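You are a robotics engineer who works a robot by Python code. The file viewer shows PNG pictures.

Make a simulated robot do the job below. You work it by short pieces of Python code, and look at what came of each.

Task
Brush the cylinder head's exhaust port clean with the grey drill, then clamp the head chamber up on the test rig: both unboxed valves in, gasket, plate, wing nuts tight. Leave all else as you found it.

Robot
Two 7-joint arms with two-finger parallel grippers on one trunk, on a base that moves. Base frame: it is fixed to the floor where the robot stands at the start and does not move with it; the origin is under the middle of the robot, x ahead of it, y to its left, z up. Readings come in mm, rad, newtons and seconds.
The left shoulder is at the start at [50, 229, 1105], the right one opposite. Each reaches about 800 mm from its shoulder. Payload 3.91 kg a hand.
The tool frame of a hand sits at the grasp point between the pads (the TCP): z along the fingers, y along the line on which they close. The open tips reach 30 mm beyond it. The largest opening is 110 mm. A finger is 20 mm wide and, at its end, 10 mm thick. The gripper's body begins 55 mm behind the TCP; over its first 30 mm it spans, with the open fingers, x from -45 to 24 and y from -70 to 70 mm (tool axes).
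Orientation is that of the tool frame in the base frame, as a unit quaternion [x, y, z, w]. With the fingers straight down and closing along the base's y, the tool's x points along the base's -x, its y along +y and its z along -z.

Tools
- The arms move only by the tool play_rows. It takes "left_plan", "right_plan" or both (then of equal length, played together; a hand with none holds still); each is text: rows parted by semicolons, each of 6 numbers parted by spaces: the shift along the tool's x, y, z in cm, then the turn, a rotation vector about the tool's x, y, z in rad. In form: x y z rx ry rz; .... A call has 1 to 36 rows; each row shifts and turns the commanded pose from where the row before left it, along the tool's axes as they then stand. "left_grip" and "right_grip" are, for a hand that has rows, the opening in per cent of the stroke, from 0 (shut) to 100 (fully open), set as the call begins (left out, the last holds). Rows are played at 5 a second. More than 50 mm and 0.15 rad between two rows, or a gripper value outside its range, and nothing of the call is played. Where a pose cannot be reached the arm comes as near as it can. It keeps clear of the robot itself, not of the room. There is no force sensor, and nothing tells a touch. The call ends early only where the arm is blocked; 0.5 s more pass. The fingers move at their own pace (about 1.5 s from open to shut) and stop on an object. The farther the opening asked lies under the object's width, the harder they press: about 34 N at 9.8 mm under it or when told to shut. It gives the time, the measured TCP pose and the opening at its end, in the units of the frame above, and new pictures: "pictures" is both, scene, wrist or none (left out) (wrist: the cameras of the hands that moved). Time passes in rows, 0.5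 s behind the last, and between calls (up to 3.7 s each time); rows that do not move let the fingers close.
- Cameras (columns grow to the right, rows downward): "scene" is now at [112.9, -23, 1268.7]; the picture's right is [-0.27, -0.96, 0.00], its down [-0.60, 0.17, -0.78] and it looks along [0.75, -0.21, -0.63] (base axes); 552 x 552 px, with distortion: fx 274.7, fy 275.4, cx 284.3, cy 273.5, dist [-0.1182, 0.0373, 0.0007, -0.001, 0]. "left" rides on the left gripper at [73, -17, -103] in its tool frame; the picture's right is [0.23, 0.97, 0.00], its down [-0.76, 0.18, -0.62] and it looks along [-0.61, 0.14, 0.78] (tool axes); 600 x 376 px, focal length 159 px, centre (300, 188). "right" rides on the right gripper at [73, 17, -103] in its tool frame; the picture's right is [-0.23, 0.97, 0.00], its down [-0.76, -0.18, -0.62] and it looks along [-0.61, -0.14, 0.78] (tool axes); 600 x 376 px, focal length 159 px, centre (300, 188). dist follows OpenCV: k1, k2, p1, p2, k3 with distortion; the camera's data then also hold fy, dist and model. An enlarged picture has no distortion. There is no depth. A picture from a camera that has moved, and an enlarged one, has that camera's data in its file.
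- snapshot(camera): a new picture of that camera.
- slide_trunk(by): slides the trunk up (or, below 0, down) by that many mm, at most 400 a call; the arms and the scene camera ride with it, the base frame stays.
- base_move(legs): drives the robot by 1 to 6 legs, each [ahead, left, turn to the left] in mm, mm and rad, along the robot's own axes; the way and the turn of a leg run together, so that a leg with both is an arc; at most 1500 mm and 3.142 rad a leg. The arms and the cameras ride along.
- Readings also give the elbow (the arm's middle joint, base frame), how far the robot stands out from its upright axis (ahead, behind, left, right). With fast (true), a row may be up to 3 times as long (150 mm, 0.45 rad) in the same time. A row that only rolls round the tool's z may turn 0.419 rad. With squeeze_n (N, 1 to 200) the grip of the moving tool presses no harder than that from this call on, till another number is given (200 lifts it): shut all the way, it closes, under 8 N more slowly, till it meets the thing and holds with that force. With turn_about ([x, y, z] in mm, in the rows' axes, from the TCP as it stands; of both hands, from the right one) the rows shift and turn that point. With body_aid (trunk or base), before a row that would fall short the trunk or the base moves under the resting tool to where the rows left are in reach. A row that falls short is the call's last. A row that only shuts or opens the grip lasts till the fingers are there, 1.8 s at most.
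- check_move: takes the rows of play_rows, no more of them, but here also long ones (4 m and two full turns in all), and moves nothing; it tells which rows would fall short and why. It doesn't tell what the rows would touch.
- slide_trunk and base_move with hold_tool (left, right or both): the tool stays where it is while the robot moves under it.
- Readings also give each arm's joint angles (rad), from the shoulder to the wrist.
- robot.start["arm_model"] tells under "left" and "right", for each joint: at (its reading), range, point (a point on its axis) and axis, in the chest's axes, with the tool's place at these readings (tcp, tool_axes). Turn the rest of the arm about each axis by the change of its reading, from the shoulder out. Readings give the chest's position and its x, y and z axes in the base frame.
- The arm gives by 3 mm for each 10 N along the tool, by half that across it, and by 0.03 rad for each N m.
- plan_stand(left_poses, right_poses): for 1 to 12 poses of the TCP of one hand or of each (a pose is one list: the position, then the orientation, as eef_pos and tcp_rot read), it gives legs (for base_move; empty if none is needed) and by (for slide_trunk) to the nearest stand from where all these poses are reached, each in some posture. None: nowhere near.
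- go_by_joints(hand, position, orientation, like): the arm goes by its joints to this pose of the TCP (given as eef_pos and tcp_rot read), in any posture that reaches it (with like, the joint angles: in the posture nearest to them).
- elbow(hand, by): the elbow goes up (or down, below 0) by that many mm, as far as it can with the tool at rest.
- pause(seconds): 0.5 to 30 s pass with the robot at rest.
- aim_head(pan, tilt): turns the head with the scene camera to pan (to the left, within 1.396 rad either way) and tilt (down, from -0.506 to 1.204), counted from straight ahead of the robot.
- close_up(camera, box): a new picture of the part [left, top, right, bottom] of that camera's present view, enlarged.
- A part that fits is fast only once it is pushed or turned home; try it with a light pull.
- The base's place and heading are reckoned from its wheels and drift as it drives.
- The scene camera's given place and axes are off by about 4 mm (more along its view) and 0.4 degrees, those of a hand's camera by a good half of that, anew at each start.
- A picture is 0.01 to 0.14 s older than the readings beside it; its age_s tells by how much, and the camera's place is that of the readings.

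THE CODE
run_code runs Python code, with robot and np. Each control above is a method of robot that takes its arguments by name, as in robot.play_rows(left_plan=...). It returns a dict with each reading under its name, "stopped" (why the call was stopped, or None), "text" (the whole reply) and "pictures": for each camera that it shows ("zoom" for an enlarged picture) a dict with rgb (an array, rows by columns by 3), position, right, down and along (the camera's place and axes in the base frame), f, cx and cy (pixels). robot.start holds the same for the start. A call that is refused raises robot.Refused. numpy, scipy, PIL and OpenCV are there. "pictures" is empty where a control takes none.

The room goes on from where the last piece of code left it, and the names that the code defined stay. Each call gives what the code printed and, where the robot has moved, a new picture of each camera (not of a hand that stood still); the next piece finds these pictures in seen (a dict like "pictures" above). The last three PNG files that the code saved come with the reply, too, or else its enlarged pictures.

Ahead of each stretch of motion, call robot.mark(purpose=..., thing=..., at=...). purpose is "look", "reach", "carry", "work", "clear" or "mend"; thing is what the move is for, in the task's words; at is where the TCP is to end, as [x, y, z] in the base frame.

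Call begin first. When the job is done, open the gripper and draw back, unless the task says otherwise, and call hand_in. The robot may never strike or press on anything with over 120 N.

Request:
begin()

```text
The code runs in /workdir/runs/start0.
clock: 0.0
left_eef_pos: [481.3, 1.9, 996.2]
left_tcp_rot: [0.0, 1.0, 0.0, -0.001]
left_gripper_width: 110.1
left_joint angles: [1.649, 0.201, -1.417, 1.396, -1.524, 1.751, -1.936]
left_elbow: [357.2, 274.3, 1133.5]
right_eef_pos: [218.7, -547.2, 1003.7]
right_tcp_rot: [0.0, 1.0, 0.0, 0.0]
right_gripper_width: 110.1
right_joint angles: [1.031, 2.143, -1.004, 1.969, 1.869, -1.553, -0.096]
right_elbow: [-76.1, -498.5, 1191.4]
trunk travel left (down, up): [-325.0, 178.0]
robot x, y, heading: [-2.6, -0.4, -0.001]
stands out: [526.0, 295.0, 334.0, 617.0]
chest position: [-0.5, 0.1, 1105.3]
chest axes: [[1.0, 0.0, 0.0], [0.0, 1.0, 0.0], [0.0, 0.0, 1.0]]
head pan, tilt: [-0.269, 0.677]
at 0 s; pictures: scene, right, left
```

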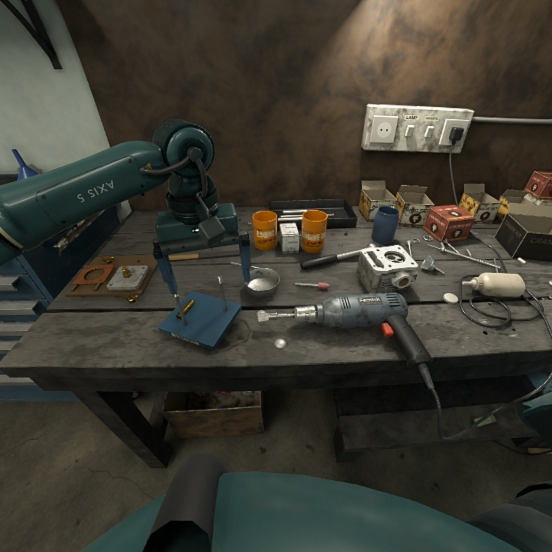

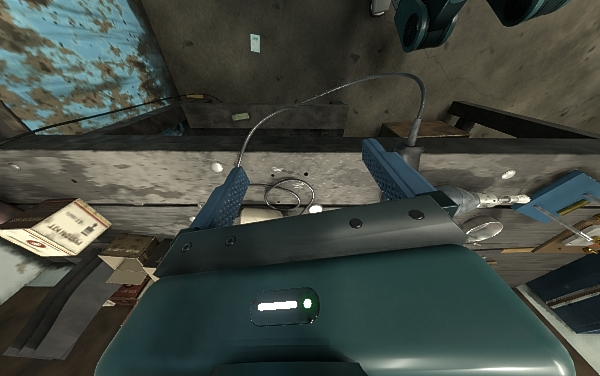

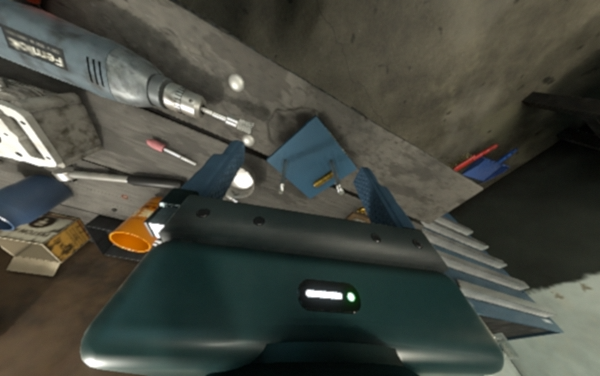

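```python
import numpy as np, json
from PIL import Image
print(robot.start.keys())
print(robot.start['text'] if 'text' in robot.start else '')
print(json.dumps(robot.start['arm_model'], default=lambda o: o.tolist() if hasattr(o,'tolist') else str(o)))
for k,v in robot.start['pictures'].items():
    print(k,{a:b for a,b in v.items() if a!='rgb'})
def cu(cam,box,name):
    r=robot.close_up(camera=cam,box=box)
    p=r['pictures']['zoom']
    Image.fromarray(p['rgb']).save(name+'.png')
    return p
z1=cu('scene',[50,230,200,330],'z1')
z2=cu('scene',[150,250,300,370],'z2')
z3=cu('scene',[340,220,460,320],'z3')
print({a:b for a,b in z1.items() if a!='rgb'}, z1['rgb'].shape)
```

```text
dict_keys(['stopped', 'text', 'clock', 'left_eef_pos', 'left_tcp_rot', 'left_gripper_width', 'left_joint angles', 'left_elbow', 'right_eef_pos', 'right_tcp_rot', 'right_gripper_width', 'right_joint angles', 'right_elbow', 'trunk travel left (down, up)', 'robot x, y, heading', 'stands out', 'chest position', 'chest axes', 'head pan, tilt', 'pictures', 'arm_model'])
clock: 0.0
left_eef_pos: [481.3, 1.9, 996.2]
left_tcp_rot: [0.0, 1.0, 0.0, -0.001]
left_gripper_width: 110.1
left_joint angles: [1.649, 0.201, -1.417, 1.396, -1.524, 1.751, -1.936]
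left_elbow: [357.2, 274.3, 1133.5]
right_eef_pos: [218.7, -547.2, 1003.7]
right_tcp_rot: [0.0, 1.0, 0.0, 0.0]
right_gripper_width: 110.1
right_joint angles: [1.031, 2.143, -1.004, 1.969, 1.869, -1.553, -0.096]
right_elbow: [-76.1, -498.5, 1191.4]
trunk travel left (down, up): [-325.0, 178.0]
robot x, y, heading: [-2.6, -0.4, -0.001]
stands out: [526.0, 295.0, 334.0, 617.0]
chest position: [-0.5, 0.1, 1105.3]
chest axes: [[1.0, 0.0, 0.0], [0.0, 1.0, 0.0], [0.0, 0.0, 1.0]]
head pan, tilt: [-0.269, 0.677]
{"left": {"at": [1.64864, 0.20036, -1.41773, 1.39591, -1.52402, 1.74969, -1.93574], "range": [[-1.15192, 2.96706], [-0.40143, 2.56563], [-2.56563, 2.56563], [0.03491, 2.51327], [-2.86234, 2.86234], [-2.00713, 2.00713], [-3.00197, 3.00197]], "point": [[50.0, 164.6, 0.0], [50.0, 229.0, 0.0], [140.9, 247.5, 7.1], [356.6, 271.3, 27.0], [408.9, 190.4, 45.0], [480.6, 2.9, 81.3], [480.6, 2.9, 26.3]], "axis": [[0.0, -1.0, 0.0], [-0.0777, 0.0, 0.997], [-0.977, -0.199, -0.0762], [0.1071, -0.1495, -0.983], [-0.3514, 0.9191, -0.178], [0.9341, 0.3571, -0.0001], [0.0001, 0.0001, 1.0]], "slides": [false, false, false, false, false, false, false], "tcp": [480.6, 2.9, -108.7], "tool_axes": [[-1.0, -0.0001, 0.0001], [-0.0001, 1.0, -0.0001], [-0.0001, -0.0001, -1.0]]}, "right": {"at": [1.03219, 2.14361, -1.00426, 1.96803, 1.86855, -1.55264, -0.09687], "range": [[-1.15192, 2.96706], [-0.40143, 2.56563], [-2.56563, 2.56563], [0.03491, 2.51327], [-2.86234, 2.86234], [-2.00713, 2.00713], [-3.00197, 3.00197]], "point": [[50.0, -164.6, 0.0], [50.0, -229.0, 0.0], [6.7, -307.2, 25.8], [-76.5, -498.7, 88.1], [17.3, -527.0, 92.2], [220.3, -546.7, 88.5], [220.3, -546.7, 33.5]], "axis": [[0.0, -1.0, 0.0], [-0.5129, 0.0, -0.8585], [-0.4652, -0.8404, 0.278], [0.0456, 0.2908, 0.9557], [0.9952, -0.0965, -0.0181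], [-0.0965, -0.9953, 0.0005], [0.0, -0.0005, -1.0]], "slides": [false, false, false, false, false, false, false], "tcp": [220.3, -546.7, -101.5], "tool_axes": [[-1.0, -0.0002, 0.0], [-0.0002, 1.0, -0.0005], [0.0, -0.0005, -1.0]]}}
scene {'position': array([ 112.9,  -23. , 1268.7]), 'right': array([-0.2656, -0.9641,  0.    ]), 'down': array([-0.6036,  0.1663, -0.7798]), 'along': array([ 0.7518, -0.2071, -0.626 ]), 'f': 274.7, 'cx': 284.3, 'cy': 273.5, 'fy': 275.4, 'dist': array([-0.1182,  0.0373,  0.0007, -0.001 ,  0.    ]), 'model': 'radial', 'age_s': 0.047}
right {'position': array([ 147.7, -528.9, 1106.8]), 'right': array([ 0.2261,  0.9741, -0.0011]), 'down': array([ 0.7621, -0.1763,  0.623 ]), 'along': array([ 0.6066, -0.1417, -0.7823]), 'f': 159.3, 'cx': 300.0, 'cy': 188.0, 'age_s': 0.022}
left {'position': array([ 408.2,  -13. , 1099.4]), 'right': array([-2.278e-01,  9.737e-01, -1.000e-04]), 'down': array([0.7614, 0.1782, 0.6234]), 'along': array([ 0.607 ,  0.142 , -0.7819]), 'f': 159.3, 'cx': 300.0, 'cy': 188.0, 'age_s': 0.041}
{'position': array([ 112.9,  -23. , 1268.7]), 'right': array([-0.2656, -0.9641,  0.    ]), 'down': array([-0.6036,  0.1663, -0.7798]), 'along': array([ 0.7518, -0.2071, -0.626 ]), 'f': 905.0, 'cx': 832.4, 'cy': 253.4, 'age_s': 0.047} (552, 552, 3)
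at 0 s; pictures: z1.png, z2.png, z3.png
```

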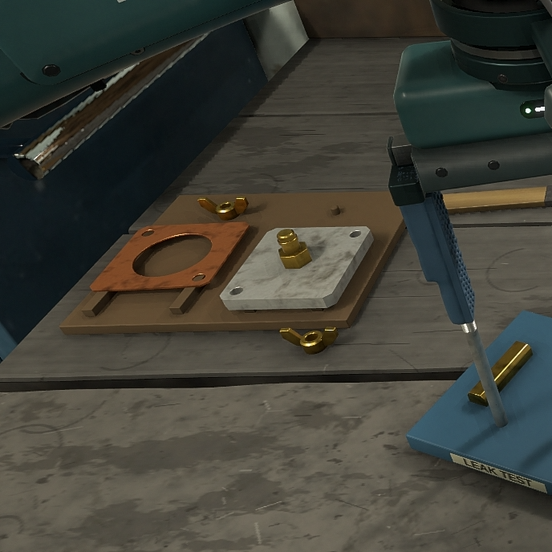

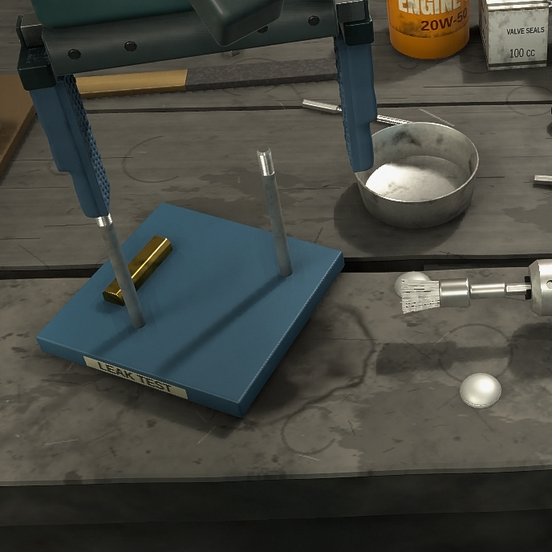

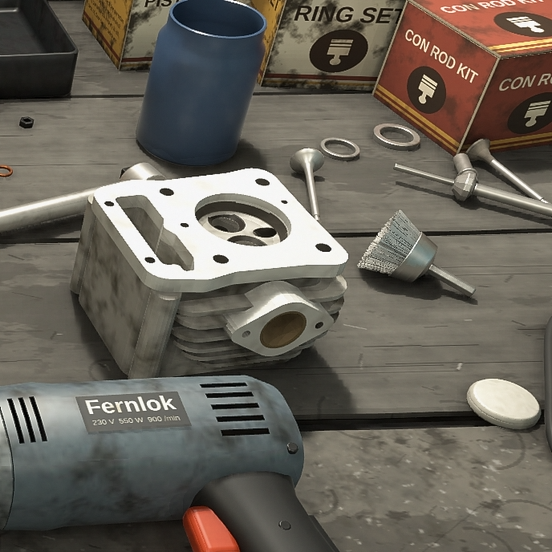

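```python
z4=cu('scene',[240,270,440,400],'z1')
z5=cu('scene',[350,90,490,170],'z2')
z6=cu('scene',[420,170,552,350],'z3')
```

```text
at 0 s; pictures: z1.png, z2.png, z3.png
```

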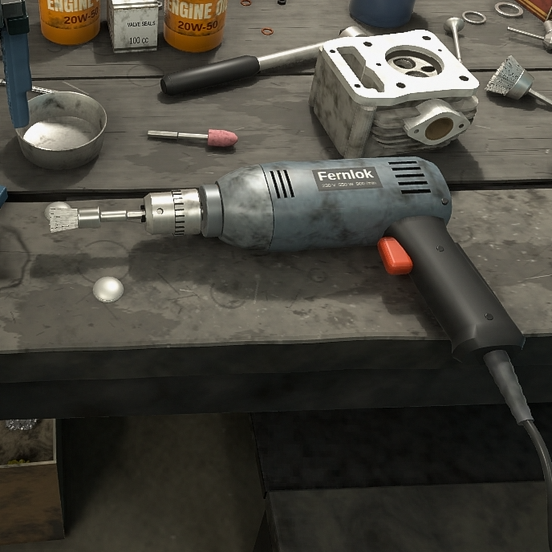

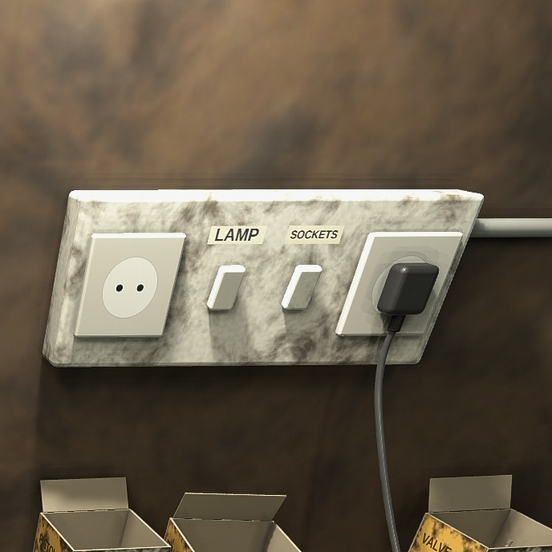

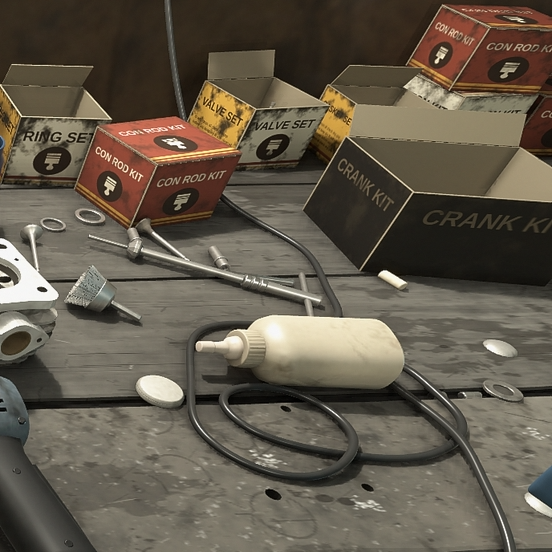

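```python
z7=cu('scene',[230,180,370,320],'z1')
z8=cu('scene',[400,330,552,480],'z2')
z9=cu('left',[0,0,280,260],'z3')
```

```text
at 0 s; pictures: z1.png, z2.png, z3.png
```

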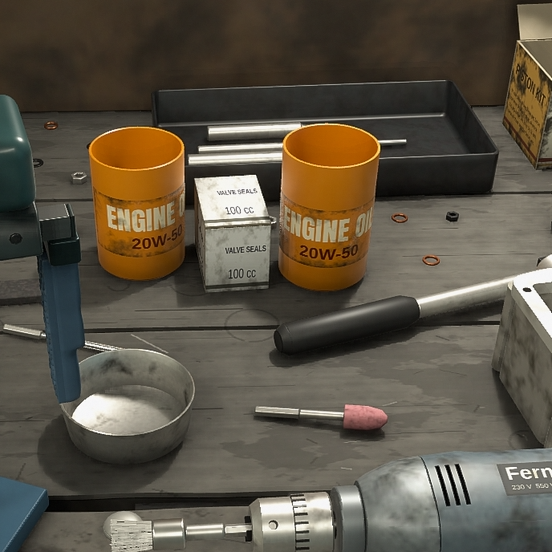

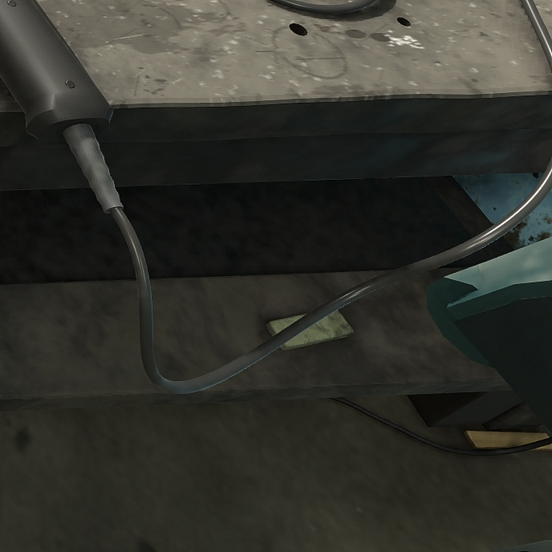

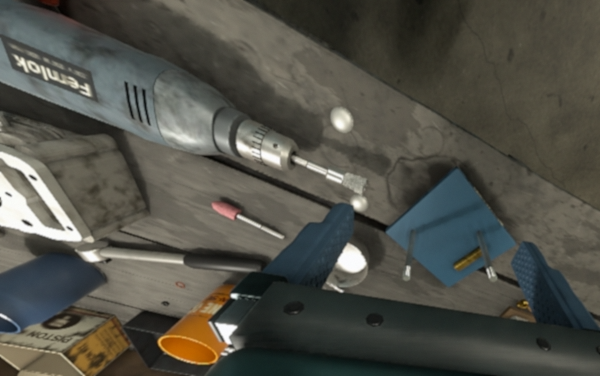

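```python
import cv2
from scipy.spatial.transform import Rotation as R
def ray(p,u,v):
    if 'dist' in p and p.get('dist') is not None and np.any(p['dist']):
        K=np.array([[p['f'],0,p['cx']],[0,p.get('fy',p['f']),p['cy']],[0,0,1.]])
        xy=cv2.undistortPointsIter(np.array([[[u,v]]],float),K,np.array(p['dist'],float),None,None,(3,100,1e-9))[0,0]
    else:
        xy=np.array([(u-p['cx'])/p['f'],(v-p['cy'])/p.get('fy',p['f'])])
    d=np.array(p['along'])+xy[0]*np.array(p['right'])+xy[1]*np.array(p['down'])
    return np.array(p['position'],float),d/np.linalg.norm(d)
def onz(p,u,v,z):
    o,d=ray(p,u,v); return o+d*(z-o[2])/d[2]
def proj(p,X):
    X=np.array(X,float)-p['position']
    c=np.array([X@p['right'],X@p['down'],X@p['along']])
    x,y=c[0]/c[2],c[1]/c[2]
    if 'dist' in p and p.get('dist') is not None and np.any(p['dist']):
        k1,k2,p1,p2,k3=p['dist']; r2=x*x+y*y; s=1+k1*r2+k2*r2*r2+k3*r2**3
        x,y=x*s+2*p1*x*y+p2*(r2+2*x*x), y*s+p1*(r2+2*y*y)+2*p2*x*y
    return np.array([p['cx']+p['f']*x,p['cy']+p.get('fy',p['f'])*y])
def tri(*obs):
    A=np.zeros((3,3));b=np.zeros(3);rs=[]
    for p,u,v in obs:
        o,d=ray(p,u,v);M=np.eye(3)-np.outer(d,d);A+=M;b+=M@o;rs.append((o,M))
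    X=np.linalg.solve(A,b)
    return X,[round(float(np.linalg.norm(M@(X-o))),1) for o,M in rs]
np.set_printoptions(precision=3,suppress=True,linewidth=150)
S0=robot.start['pictures']['scene'];L0=robot.start['pictures']['left'];R0=robot.start['pictures']['right']
print('rivet',tri((z2,480,390),(z9,342,120)))
print('rig corner',tri((z2,241,403),(z9,459,168)))
print('rig corner',tri((z2,343,254),(z9,386,232)))
print('stud top',tri((z2,264,152),(z9,407,277)))
print('pink tip',tri((z7,387,418),(z9,212,205)))
print('pink end',tri((z7,255,411),(z9,284,236)))
print('brush tip',tri((z2,403,297),(z9,366,186)))
print('chuck tip',tri((z2,531,289),(z9,293,159)))
za=cu('scene',[355,230,425,300],'z1')
zb=cu('scene',[400,220,480,290],'z2')
zc=cu('scene',[395,110,445,150],'z3')
```

```text
rivet (array([ 458.678, -107.659,  793.804]), [1.5, 1.5])
rig corner (array([471.638,  28.704, 814.81 ]), [3.3, 3.3])
rig corner (array([582.424, -45.241, 803.324]), [2.0, 2.0])
stud top (array([565.452,  -7.466, 913.526]), [2.4, 2.4])
pink tip (array([ 597.66 , -278.34 ,  797.605]), [0.3, 0.3])
pink end (array([ 630.745, -194.923,  793.603]), [1.3, 1.3])
brush tip (array([514.784, -73.114, 824.142]), [2.8, 2.8])
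chuck tip (array([ 504.65 , -153.158,  819.649]), [1.0, 1.0])
at 0 s; pictures: z1.png, z2.png, z3.png
```

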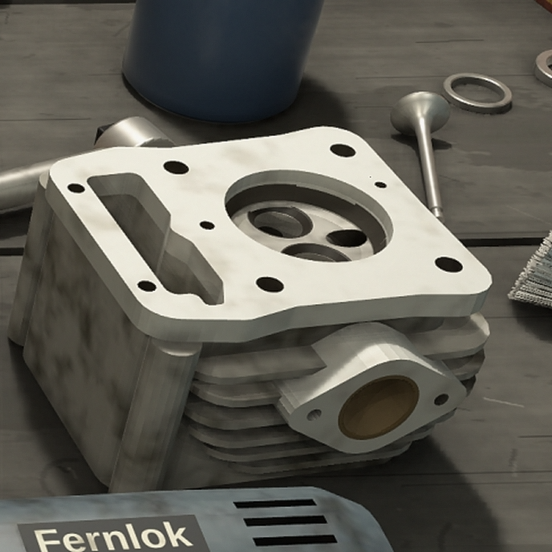

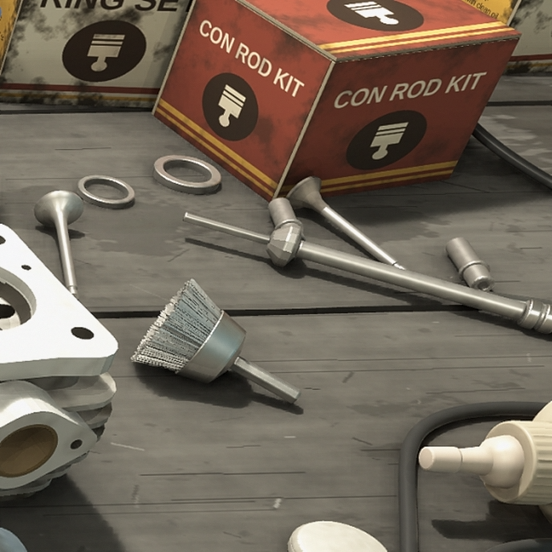

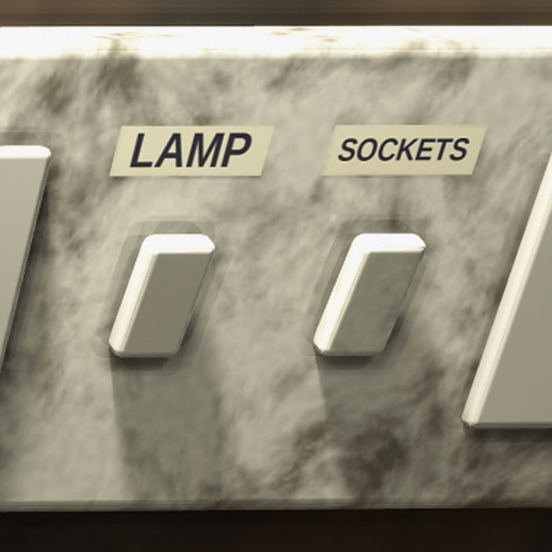

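```python
def projN(p,X):
    X=X-p['position']
    x=X@p['right']/(X@p['along']);y=X@p['down']/(X@p['along'])
    if 'dist' in p and p.get('dist') is not None and np.any(p['dist']):
        k1,k2,p1,p2,k3=p['dist']; r2=x*x+y*y; s=1+k1*r2+k2*r2*r2+k3*r2**3
        x,y=x*s+2*p1*x*y+p2*(r2+2*x*x), y*s+p1*(r2+2*y*y)+2*p2*x*y
    return p['cx']+p['f']*x,p['cy']+p.get('fy',p['f'])*y
def topdown(ps,z,x0,x1,y0,y1,s,name,grid=50):
    # up=+x, left=+y
    xs=np.arange(x1,x0,-1/s);ys=np.arange(y1,y0,-1/s)
    X,Y=np.meshgrid(xs,ys,indexing='ij')
    P=np.stack([X,Y,np.full_like(X,z)],-1)
    out=np.zeros(X.shape+(3,),np.uint8)
    for p in (ps if isinstance(ps,list) else [ps]):
        u,v=projN(p,P)
        im=cv2.remap(np.ascontiguousarray(p['rgb']),u.astype(np.float32),v.astype(np.float32),cv2.INTER_CUBIC)
        h,w=p['rgb'].shape[:2]
        m=(u>=0)&(u<w-1)&(v>=0)&(v<h-1)&((P-p['position'])@p['along']>0)
        out[m]=im[m]
    if grid:
        ov=out.copy()
        for x in np.arange(np.ceil(x0/grid)*grid,x1,grid):
            r=int(round((x1-x)*s));cv2.line(ov,(0,r),(out.shape[1],r),(0,255,255),1);cv2.putText(out,str(int(x)),(2,r-2),0,0.4,(255,255,0),1);cv2.putText(ov,str(int(x)),(2,r-2),0,0.4,(255,255,0),1)
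        for y in np.arange(np.ceil(y0/grid)*grid,y1,grid):
            c=int(round((y1-y)*s));cv2.line(ov,(c,0),(c,out.shape[0]),(0,255,255),1);cv2.putText(out,str(int(y)),(c+2,12),0,0.4,(255,255,0),1);cv2.putText(ov,str(int(y)),(c+2,12),0,0.4,(255,255,0),1)
        out=cv2.addWeighted(out,0.7,ov,0.3,0)
    Image.fromarray(out).save(name+'.png')
    return out
_=topdown([S0,z6,z7,z4,z1,z2,z3,za,zb],790,200,1050,-950,450,1.0,'map',100)
for n,(p,u,v,z) in dict(edgeL=(S0,60,368,790),edgeR=(S0,520,354,790),wallL=(S0,140,211,790),wallR=(S0,350,205,790)).items(): print(n,onz(p,u,v,z))
```

```text
edgeL [511.986 345.55  790.   ]
edgeR [ 283.832 -601.534  790.   ]
wallL [1237.466  278.869  790.   ]
wallR [1049.778 -562.174  790.   ]
at 0 s; pictures: map.png
```

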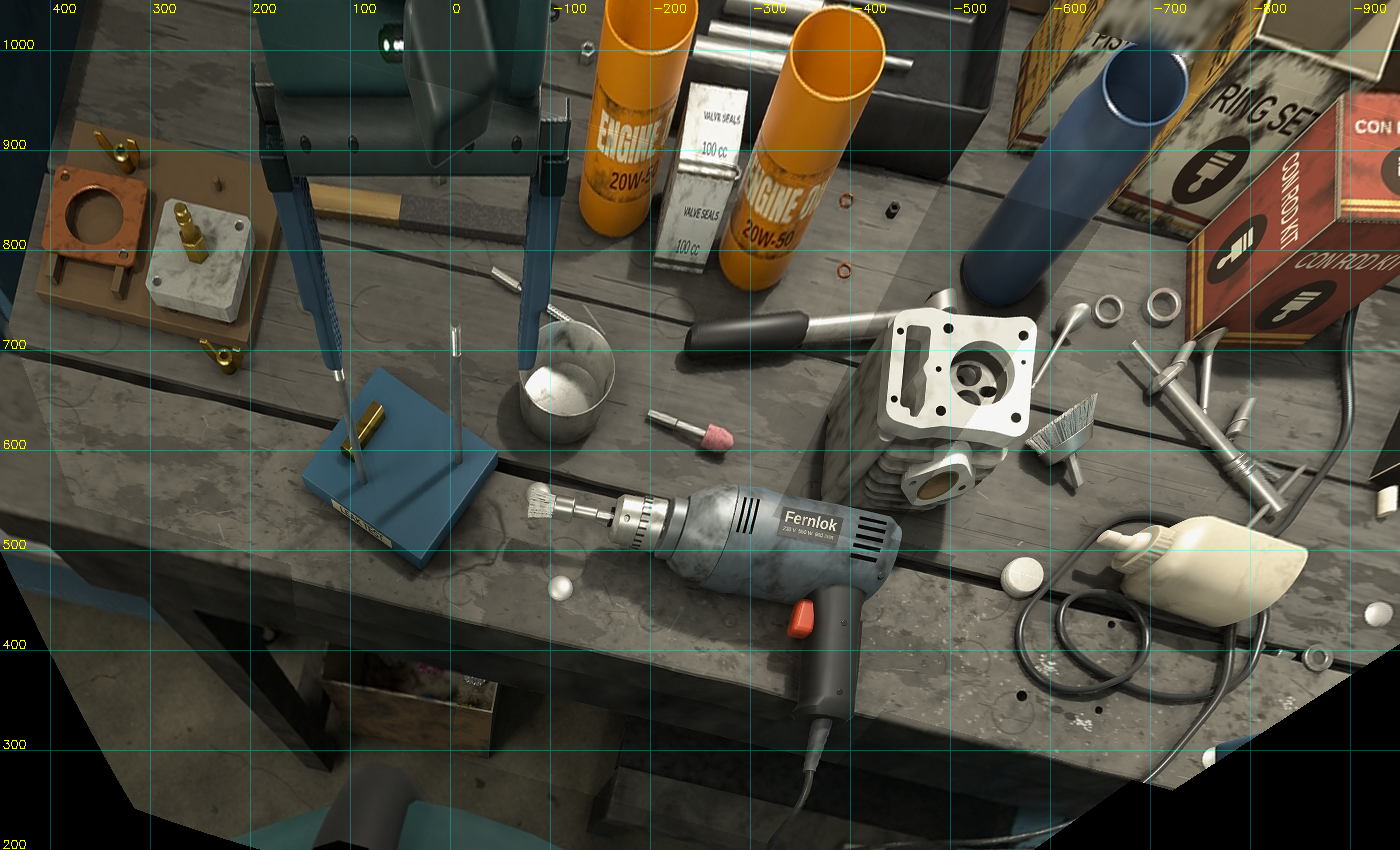

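```python
la=cu('left',[0,70,130,180],'z1')
lb=cu('left',[260,110,370,205],'z2')
ra=cu('right',[370,110,540,250],'z3')
print(la['f'],lb['f'],ra['f'])
```

```text
544.4 630.4 427.8
at 0 s; pictures: z1.png, z2.png, z3.png
```

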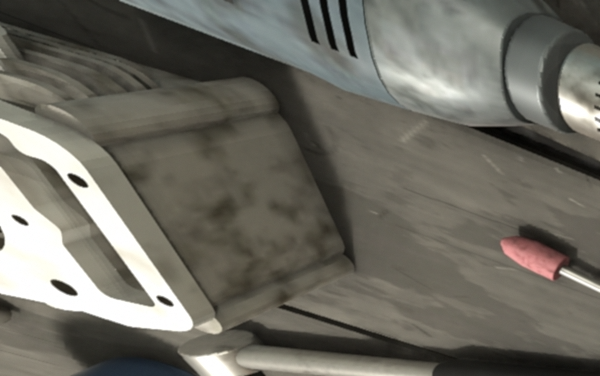

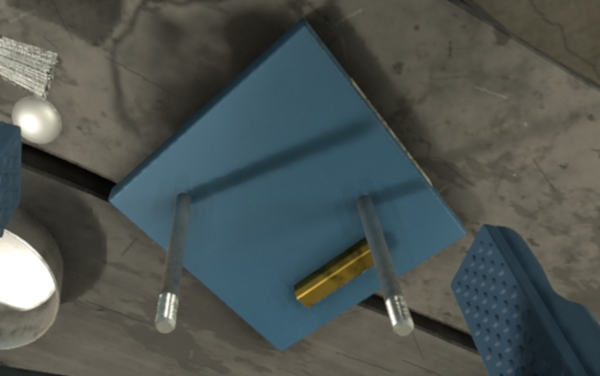

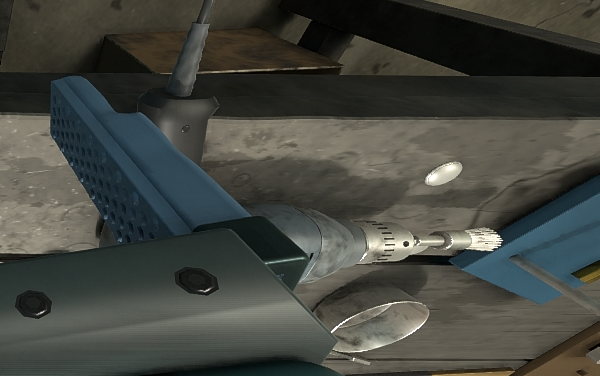

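```python
sa=cu('scene',[65,245,155,310],'z1')
sb=cu('scene',[155,270,245,360],'z2')
sc=cu('scene',[250,275,340,345],'z3')
```

```text
at 0 s; pictures: z1.png, z2.png, z3.png
```

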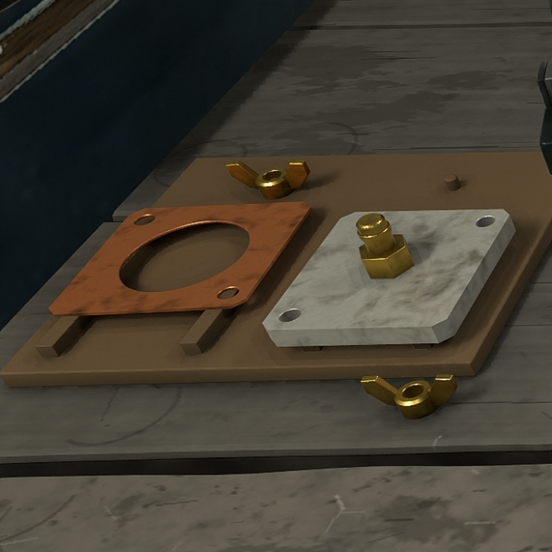

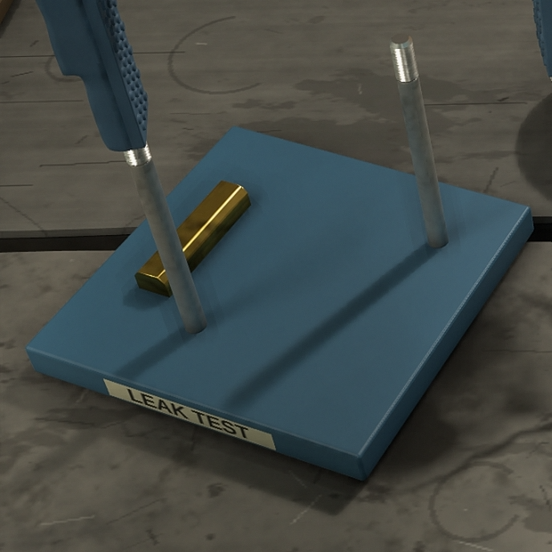

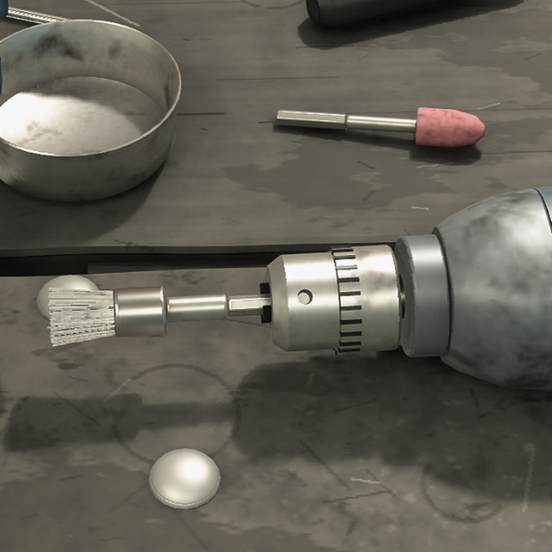

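```python
for n,a,b in [('nl',(27,348),(466,233)),('nr',(361,459),(306,19)),('fr',(531,207),(110,198)),('fl',(235,126),(283,351)),('s1b',(196,328),(364,199)),('s2b',(437,243),(183,197)),('s2t',(401,41),(165,325))]:
    print(n,tri((sb,*a),(lb,*b)))
for n,a,b in [('sfar',(76,188),(165,300)),('snear',(147,286),(78,180)),('bfar',(176,167),(64,288)),('mid',(207,225),(20,220))]:
    print(n,tri((za,*a),(la,*b)))
print('rivet',tri((sc,185,478),(ra,443,173)),tri((z9,342,120),(ra,443,173)))
print('brush tip',tri((sc,51,318),(ra,501,238)))
print('chuck hole',tri((sc,305,296),(ra,407,243)))
print('screw',tri((z4,489,316),(ra,186,129)))
print('rig fr',tri((sb,531,207),(ra,449,264)))
```

```text
nl (array([550.563, 140.098, 816.663]), [1.5, 1.5])
nr (array([470.052,  28.002, 815.45 ]), [1.8, 1.8])
fr (array([577.17 , -44.737, 810.854]), [2.3, 2.3])
fl (array([646.88 ,  66.597, 822.626]), [2.5, 2.5])
s1b (array([544.702,  81.736, 815.534]), [1.4, 1.4])
s2b (array([567.134,  -7.43 , 811.684]), [1.3, 1.3])
s2t (array([567.286,  -7.783, 913.029]), [2.0, 2.0])
sfar (array([ 618.91 , -379.434,  869.06 ]), [0.2, 0.2])
snear (array([ 561.679, -373.816,  869.41 ]), [0.2, 0.2])
bfar (array([ 621.753, -419.901,  869.092]), [0.2, 0.2])
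mid (array([ 587.116, -411.108,  869.404]), [0.0, 0.0])
rivet (array([ 454.61 , -108.428,  799.961]), [0.0, 0.0]) (array([ 457.485, -104.925,  797.406]), [0.3, 0.3])
brush tip (array([504.785, -74.14 , 837.075]), [0.2, 0.2])
chuck hole (array([ 484.172, -159.292,  844.712]), [0.1, 0.1])
screw (array([ 334.976, -354.575,  836.107]), [0.0, 0.0])
rig fr (array([579.895, -46.802, 805.745]), [2.2, 2.2])
at 0 s; pictures: none, as the robot has not moved
```

```python
_=topdown([za],869.3,500,680,-540,-340,4.5,'z1',20)
_=topdown([sa],812,660,900,170,420,3.5,'z2',20)
_=topdown([z4],830,290,570,-430,-50,2.6,'z3',20)
for n,uv in dict(fl=(176,167),nl=(270,284),fr=(343,150),nr=(448,264),sf=(76,188),sn=(147,286)).items(): print(n,onz(za,*uv,869.3))
```

```text
fl [ 621.244 -419.529  869.3  ]
nl [ 552.504 -413.226  869.3  ]
fr [ 615.133 -482.331  869.3  ]
nr [ 546.572 -475.766  869.3  ]
sf [ 618.838 -379.369  869.3  ]
sn [ 562.149 -374.17   869.3  ]
at 0 s; pictures: z1.png, z2.png, z3.png
```

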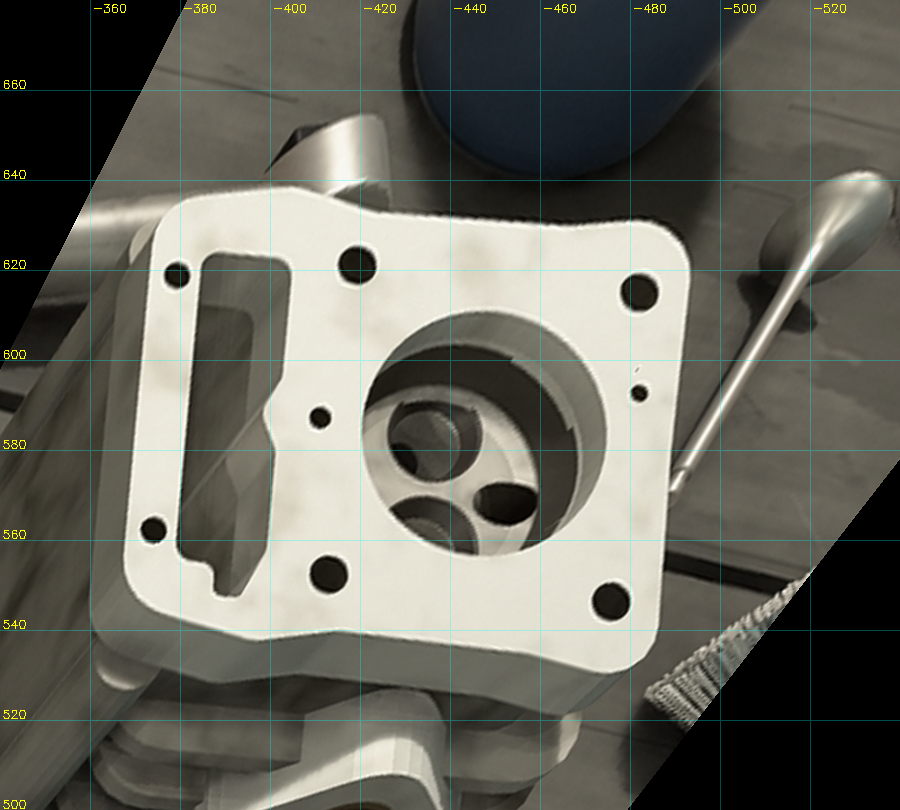

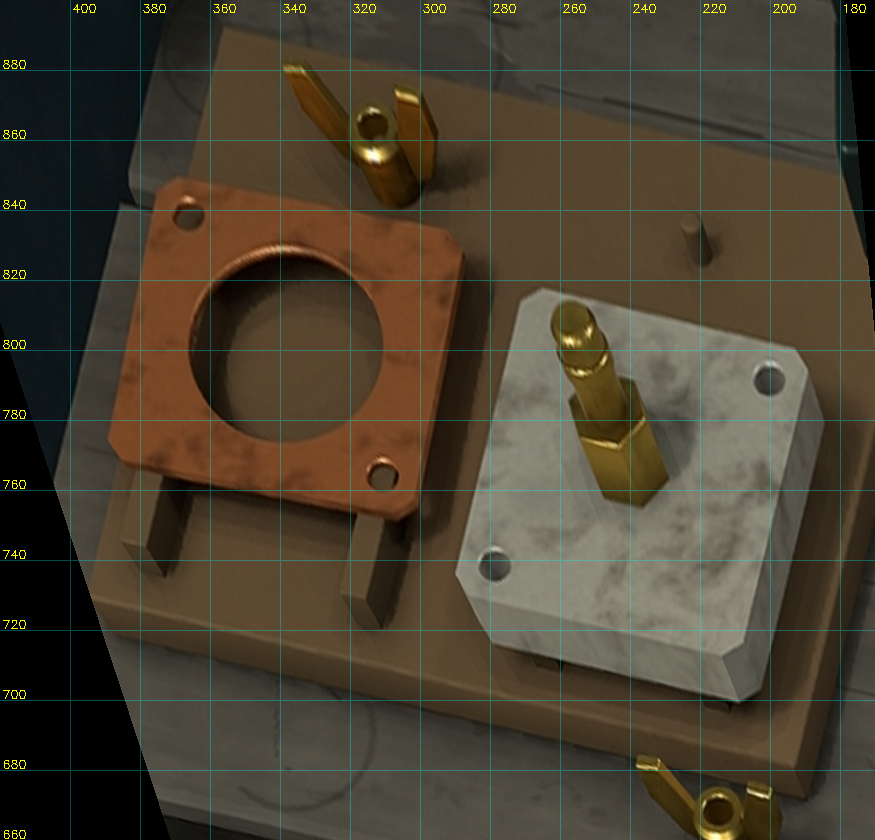

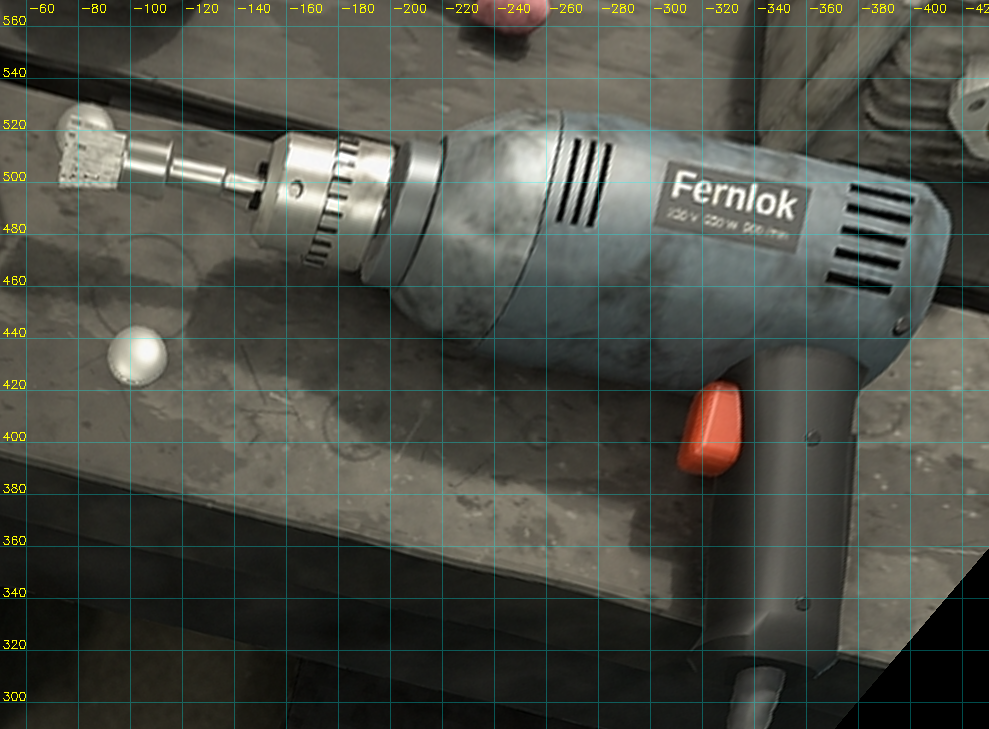

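```python
print('v1',onz(zb,58,208,809),onz(zb,73,295,800))
print('v2',onz(zb,303,192,807),onz(zb,405,268,800))
for z in [820,825,830,835,840]: print('port',z,onz(za,380,408,z),onz(za,314,415,z),onz(za,442,400,z))
dn=[0,1,0,0]
for P in [[680,-585,825],[670,-740,825]]:
    print(robot.plan_stand(right_poses=[P+dn])['text'])
print(robot.plan_stand(left_poses=[[850,312,835]+dn])['text'])
print(robot.plan_stand(left_poses=[[585,-435,890,0.707,0.707,0,0]])['text'])
a=cu('right',[300,0,600,190],'z1')
a=cu('right',[0,0,300,190],'z2')
a=cu('left',[300,0,600,190],'z3')
```

```text
v1 [ 707.335 -598.939  809.   ] [ 649.504 -569.271  800.   ]
v2 [ 689.606 -733.063  807.   ] [ 625.982 -741.147  800.   ]
port 820 [ 535.582 -458.335  820.   ] [ 538.331 -434.729  820.   ] [ 533.624 -481.154  820.   ]
port 825 [ 530.872 -453.484  825.   ] [ 533.591 -430.141  825.   ] [ 528.936 -476.048  825.   ]
port 830 [ 526.162 -448.633  830.   ] [ 528.85  -425.553  830.   ] [ 524.248 -470.943  830.   ]
port 835 [ 521.452 -443.782  835.   ] [ 524.109 -420.965  835.   ] [ 519.56  -465.837  835.   ]
port 840 [ 516.742 -438.931  840.   ] [ 519.368 -416.377  840.   ] [ 514.871 -460.732  840.   ]
legs: [[75.0, -225.0, 0.0], [0.0, 0.0, 0.524]]
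by: 0.0
legs: [[0.0, -525.0, 0.0], [0.0, 0.0, 1.047]]
by: 0.0
legs: [[225.0, 75.0, 0.0], [0.0, 0.0, -0.524]]
by: 0.0
legs: [[75.0, -150.0, 0.0], [0.0, 0.0, -1.047]]
by: 0.0
at 0 s; pictures: scene, z1.png, z2.png, z3.png
```

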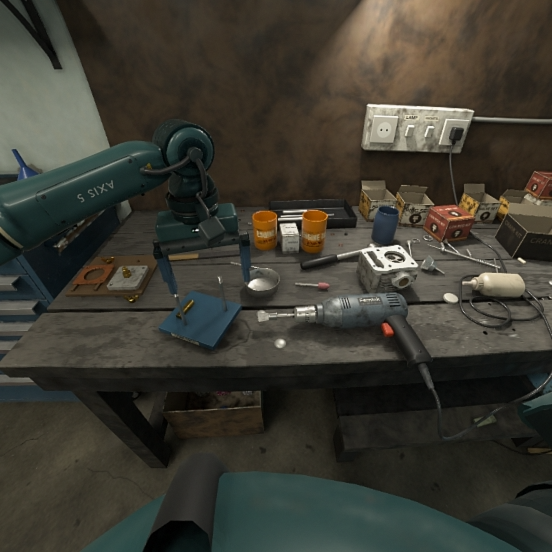

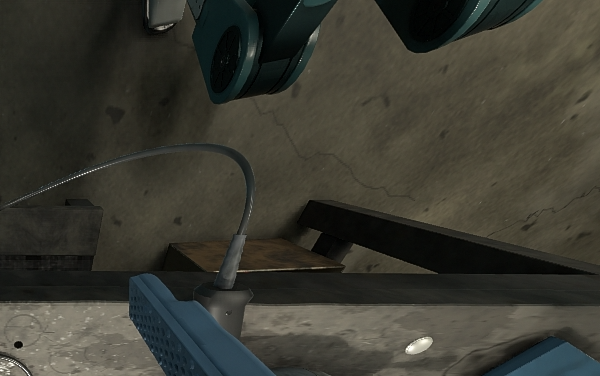

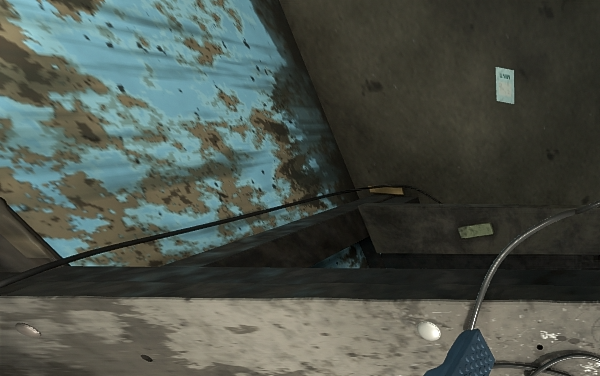

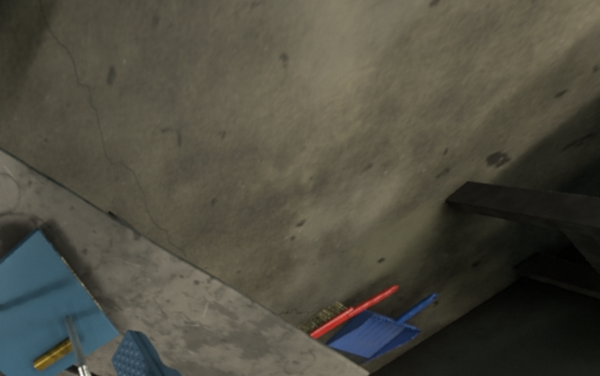

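```python
a=robot.close_up(camera='right',box=[300,0,600,190])['pictures']['zoom']
b=robot.close_up(camera='right',box=[0,0,300,190])['pictures']['zoom']
print('wheel',onz(a,160,30,0),onz(a,160,30,60))
for uv in [(218,103),(412,52)]:
    print([onz(a,*uv,z).round() for z in (200,300,400,500,600,700)])
print('leg foot',tri((a,312,202),(S0,160,466)))
print('box corner',tri((a,170,245),(S0,262,408)), onz(S0,262,432,0))
print('shelf corner',tri((a,102,208),(S0,336,450)))
print('cord low',[onz(a,215,148,z).round() for z in (500,600,700)],tri((a,215,148),(z8,175,388)))
print('blue wall foot',onz(b,280,0,0),onz(b,370,225,0))
c=cu('right',[360,0,460,62],'z1')
c=cu('scene',[60,370,360,552],'z2')
c=cu('scene',[320,370,552,552],'z3')
```

```text
wheel [  64.208 -130.895    0.   ] [  68.734 -152.471   60.   ]
[array([222., -72., 200.]), array([ 214., -122.,  300.]), array([ 206., -172.,  400.]), array([ 198., -223.,  500.]), array([ 189., -273.,  600.]), array([ 181., -324.,  700.])]
[array([227., 298., 200.]), array([218., 207., 300.]), array([210., 115., 400.]), array([201.,  24., 500.]), array([192., -67., 600.]), array([ 183., -158.,  700.])]
leg foot (array([575.386, 394.275, -43.424]), [1.3, 1.3])
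box corner (array([616.193, -78.823,  70.13 ]), [47.1, 47.1]) [593.353 -54.181   0.   ]
shelf corner (array([ 401.14 , -309.05 ,  117.942]), [4.3, 4.3])
cord low [array([ 254., -218.,  500.]), array([ 236., -269.,  600.]), array([ 219., -320.,  700.])] (array([ 204.698, -348.257,  753.765]), [4.8, 4.8])
blue wall foot [ -230.259 -1188.025     0.   ] [  241.353 -1304.029     0.   ]
at 0 s; pictures: z1.png, z2.png, z3.png
```

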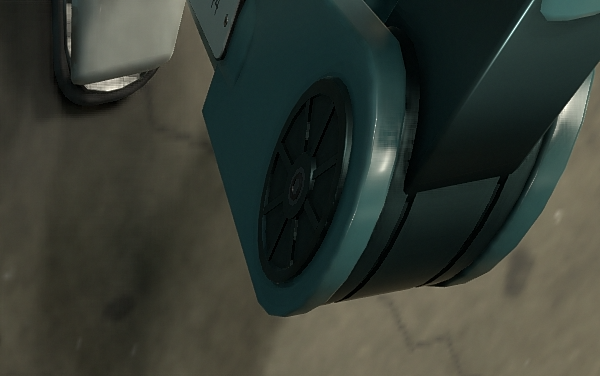

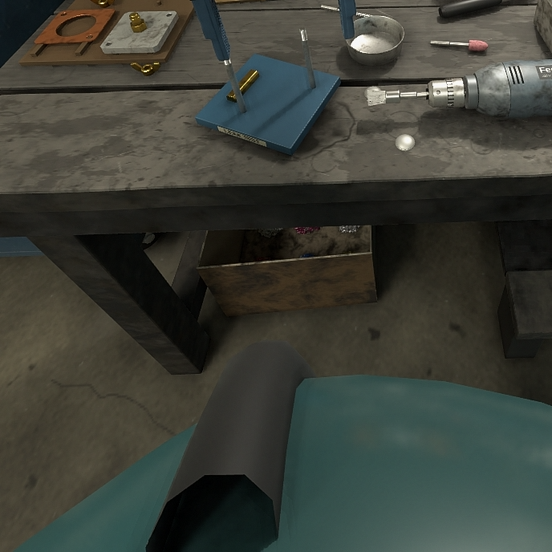

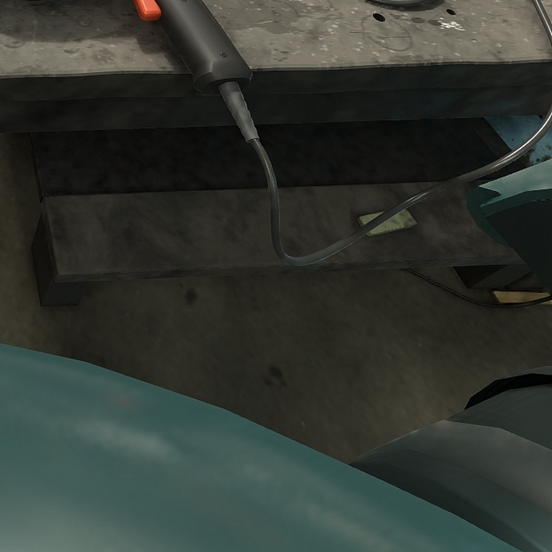

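```python
from scipy.optimize import least_squares
AM=robot.start['arm_model']
def fk(side,q,full=False):
    m=AM[side];Rm=np.eye(3);t=np.zeros(3);pts=[]
    for i in range(7):
        a=np.array(m['axis'][i]);a=a/np.linalg.norm(a);p=np.array(m['point'][i])
        pts.append(Rm@p+t)
        Ri=R.from_rotvec(a*(q[i]-m['at'][i])).as_matrix()
        t=Rm@(p-Ri@p)+t;Rm=Rm@Ri
    P=Rm@np.array(m['tcp'])+t;O=Rm@np.array(m['tool_axes']).T
    return (P,O,pts) if full else (P,O)
def Rz(a): return R.from_rotvec([0,0,a]).as_matrix()
def ik(side,P,O,stand,q0,w=0.02):
    # stand=(x,y,heading,chest z)
    Rb=Rz(stand[2]);Pc=Rb.T@(np.array(P,float)-[stand[0],stand[1],stand[3]]);Oc=Rb.T@O
    rg=np.array(AM[side]['range']);q0=np.clip(np.array(q0,float),rg[:,0]+.03,rg[:,1]-.03)
    def f(q):
        p,o=fk(side,q);return np.r_[(p-Pc)/100,R.from_matrix(o@Oc.T).as_rotvec()*2,w*(q-q0)]
    s=least_squares(f,q0,bounds=(rg[:,0]+.02,rg[:,1]-.02),max_nfev=60)
    p,o,pts=fk(side,s.x,True)
    return s.x,round(float(np.linalg.norm(p-Pc)),1),round(float(np.linalg.norm(R.from_matrix(o@Oc.T).as_rotvec())),3),Rb@pts[3]+[stand[0],stand[1],stand[3]]
DOWN=np.array([[-1,0,0],[0,1,0],[0,0,-1.]]).T
def down(yaw): return Rz(yaw)@DOWN
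BA=-0.236
def uv2(u,v): return (Rz(BA)@[u,v,0])[:2]
def touv(P): return (Rz(-BA)@[P[0],P[1],0])[:2]
qL=robot.start['left_joint angles'];qR=robot.start['right_joint angles']
def seq(side,poses,stand,q):
    for n,P,O in poses:
        q,e,er,el=ik(side,P,O,stand,q);print(' ',side,n,q.round(2),e,er,el.round())
    return q
for (u,v,h,z) in [(150,-100,-0.236,1105),(150,-100,-0.45,1105),(170,-60,-0.4,1105),(130,-100,-0.5,1105)]:
    st=(*uv2(u,v),h,z);print(st)
    seq('left',[('over',[585,-436,980],down(1.474)),('head',[585,-436,888],down(1.474)),('brush',[365,5,885],down(0.28)),('rig',[563,47,1030],down(0.96)),('rig',[563,47,905],down(0.96))],st,qL)
    seq('right',[('drill',[405,-345,845],down(-0.05)),('piv',[405,-345,845],down(0.39))],st,qR)
```

```text
(np.float64(122.46061349230308), np.float64(-132.30040870340787), -0.236, 1105)
  left over [ 1.71 -0.38 -1.57  0.65 -1.46  1.54 -0.39] 22.3 0.106 [ 463. -117. 1144.]
  left head [ 1.51 -0.38 -1.57  0.66 -1.63  1.44 -0.39] 21.3 0.1 [ 465. -117. 1088.]
  left brush [ 1.6   0.95 -1.79  2.49 -1.54  1.49 -1.09] 37.5 0.178 [ 472.  267. 1107.]
  left rig [ 1.91  1.12 -1.59  2.02 -1.31  1.77 -1.02] 0.0 0.0 [ 428.  308. 1156.]
  left rig [ 1.68  1.16 -1.74  2.09 -1.56  1.49 -1.02] 0.0 0.0 [ 427.  314. 1118.]
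  right drill [ 1.05  0.77 -1.28  2.26  1.23 -1.73  1.22] 0.0 0.0 [ 272. -612.  993.]
  right piv [ 1.09  0.78 -1.32  2.26  1.25 -1.71  0.79] 0.0 0.0 [ 274. -614. 1001.]
(np.float64(122.46061349230308), np.float64(-132.30040870340787), -0.45, 1105)
  left over [ 1.66 -0.19 -1.46  0.71 -1.58  1.69 -0.31] 0.0 0.0 [ 502. -150. 1133.]
  left head [ 1.5  -0.18 -1.54  0.74 -1.65  1.55 -0.3 ] 0.0 0.0 [ 505. -146. 1085.]
  left brush [ 1.53  1.2  -1.77  2.49 -1.48  1.52 -1.13] 63.2 0.3 [ 507.  249. 1096.]
  left rig [ 1.88  1.46 -1.47  2.18 -1.3   1.88 -0.97] 0.0 0.0 [ 445.  306. 1123.]
  left rig [ 1.65  1.53 -1.69  2.26 -1.59  1.54 -1.  ] 0.0 0.0 [ 430.  317. 1105.]
  right drill [ 1.13  0.51 -1.35  2.08  1.23 -1.74  1.09] 0.0 0.0 [ 240. -592.  990.]
  right piv [ 1.17  0.52 -1.4   2.08  1.25 -1.71  0.67] 0.0 0.0 [ 242. -595. 1000.]
(np.float64(151.25884906568646), np.float64(-98.08547588365917), -0.4, 1105)
  left over [ 1.7  -0.38 -1.57  0.54 -1.47  1.62 -0.34] 6.9 0.033 [ 490. -138. 1143.]
  left head [ 1.52 -0.38 -1.57  0.55 -1.61  1.51 -0.33] 5.7 0.027 [ 492. -139. 1089.]
  left brush [ 1.63  0.74 -1.85  2.49 -1.48  1.47 -0.74] 58.3 0.276 [ 585.  179. 1113.]
  left rig [ 1.98  1.3  -1.58  2.24 -1.24  1.8  -0.81] 0.0 0.0 [ 486.  328. 1145.]
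  left rig [ 1.73  1.36 -1.78  2.32 -1.58  1.51 -0.82] 0.0 0.0 [ 481.  335. 1115.]
  right drill [ 1.08  0.73 -1.3   2.23  1.24 -1.73  1.08] 0.0 0.0 [ 235. -589.  994.]
  right piv [ 1.11  0.73 -1.34  2.23  1.25 -1.7   0.65] 0.0 0.0 [ 237. -592. 1002.]
(np.float64(103.01499324972693), np.float64(-127.62410103800426), -0.5, 1105)
  left over [ 1.66 -0.15 -1.47  0.67 -1.59  1.69 -0.35] 0.0 0.0 [ 491. -153. 1133.]
  left head [ 1.5  -0.13 -1.53  0.7  -1.65  1.55 -0.34] 0.0 0.0 [ 495. -149. 1085.]
  left brush [ 1.51  1.31 -1.74  2.49 -1.49  1.52 -1.19] 58.9 0.279 [ 484.  260. 1096.]
  left rig [ 1.84  1.5  -1.44  2.14 -1.33  1.9  -1.  ] 0.0 0.0 [ 438.  301. 1119.]
  left rig [ 1.62  1.57 -1.66  2.22 -1.59  1.54 -1.03] 0.0 0.0 [ 422.  312. 1104.]
  right drill [ 1.17  0.43 -1.37  1.95  1.24 -1.72  1.01] 0.0 0.0 [ 220. -579.  996.]
  right piv [ 1.21  0.43 -1.41  1.95  1.26 -1.69  0.58] 0.0 0.0 [ 222. -581. 1005.]
at 0 s; pictures: none, as the robot has not moved
```

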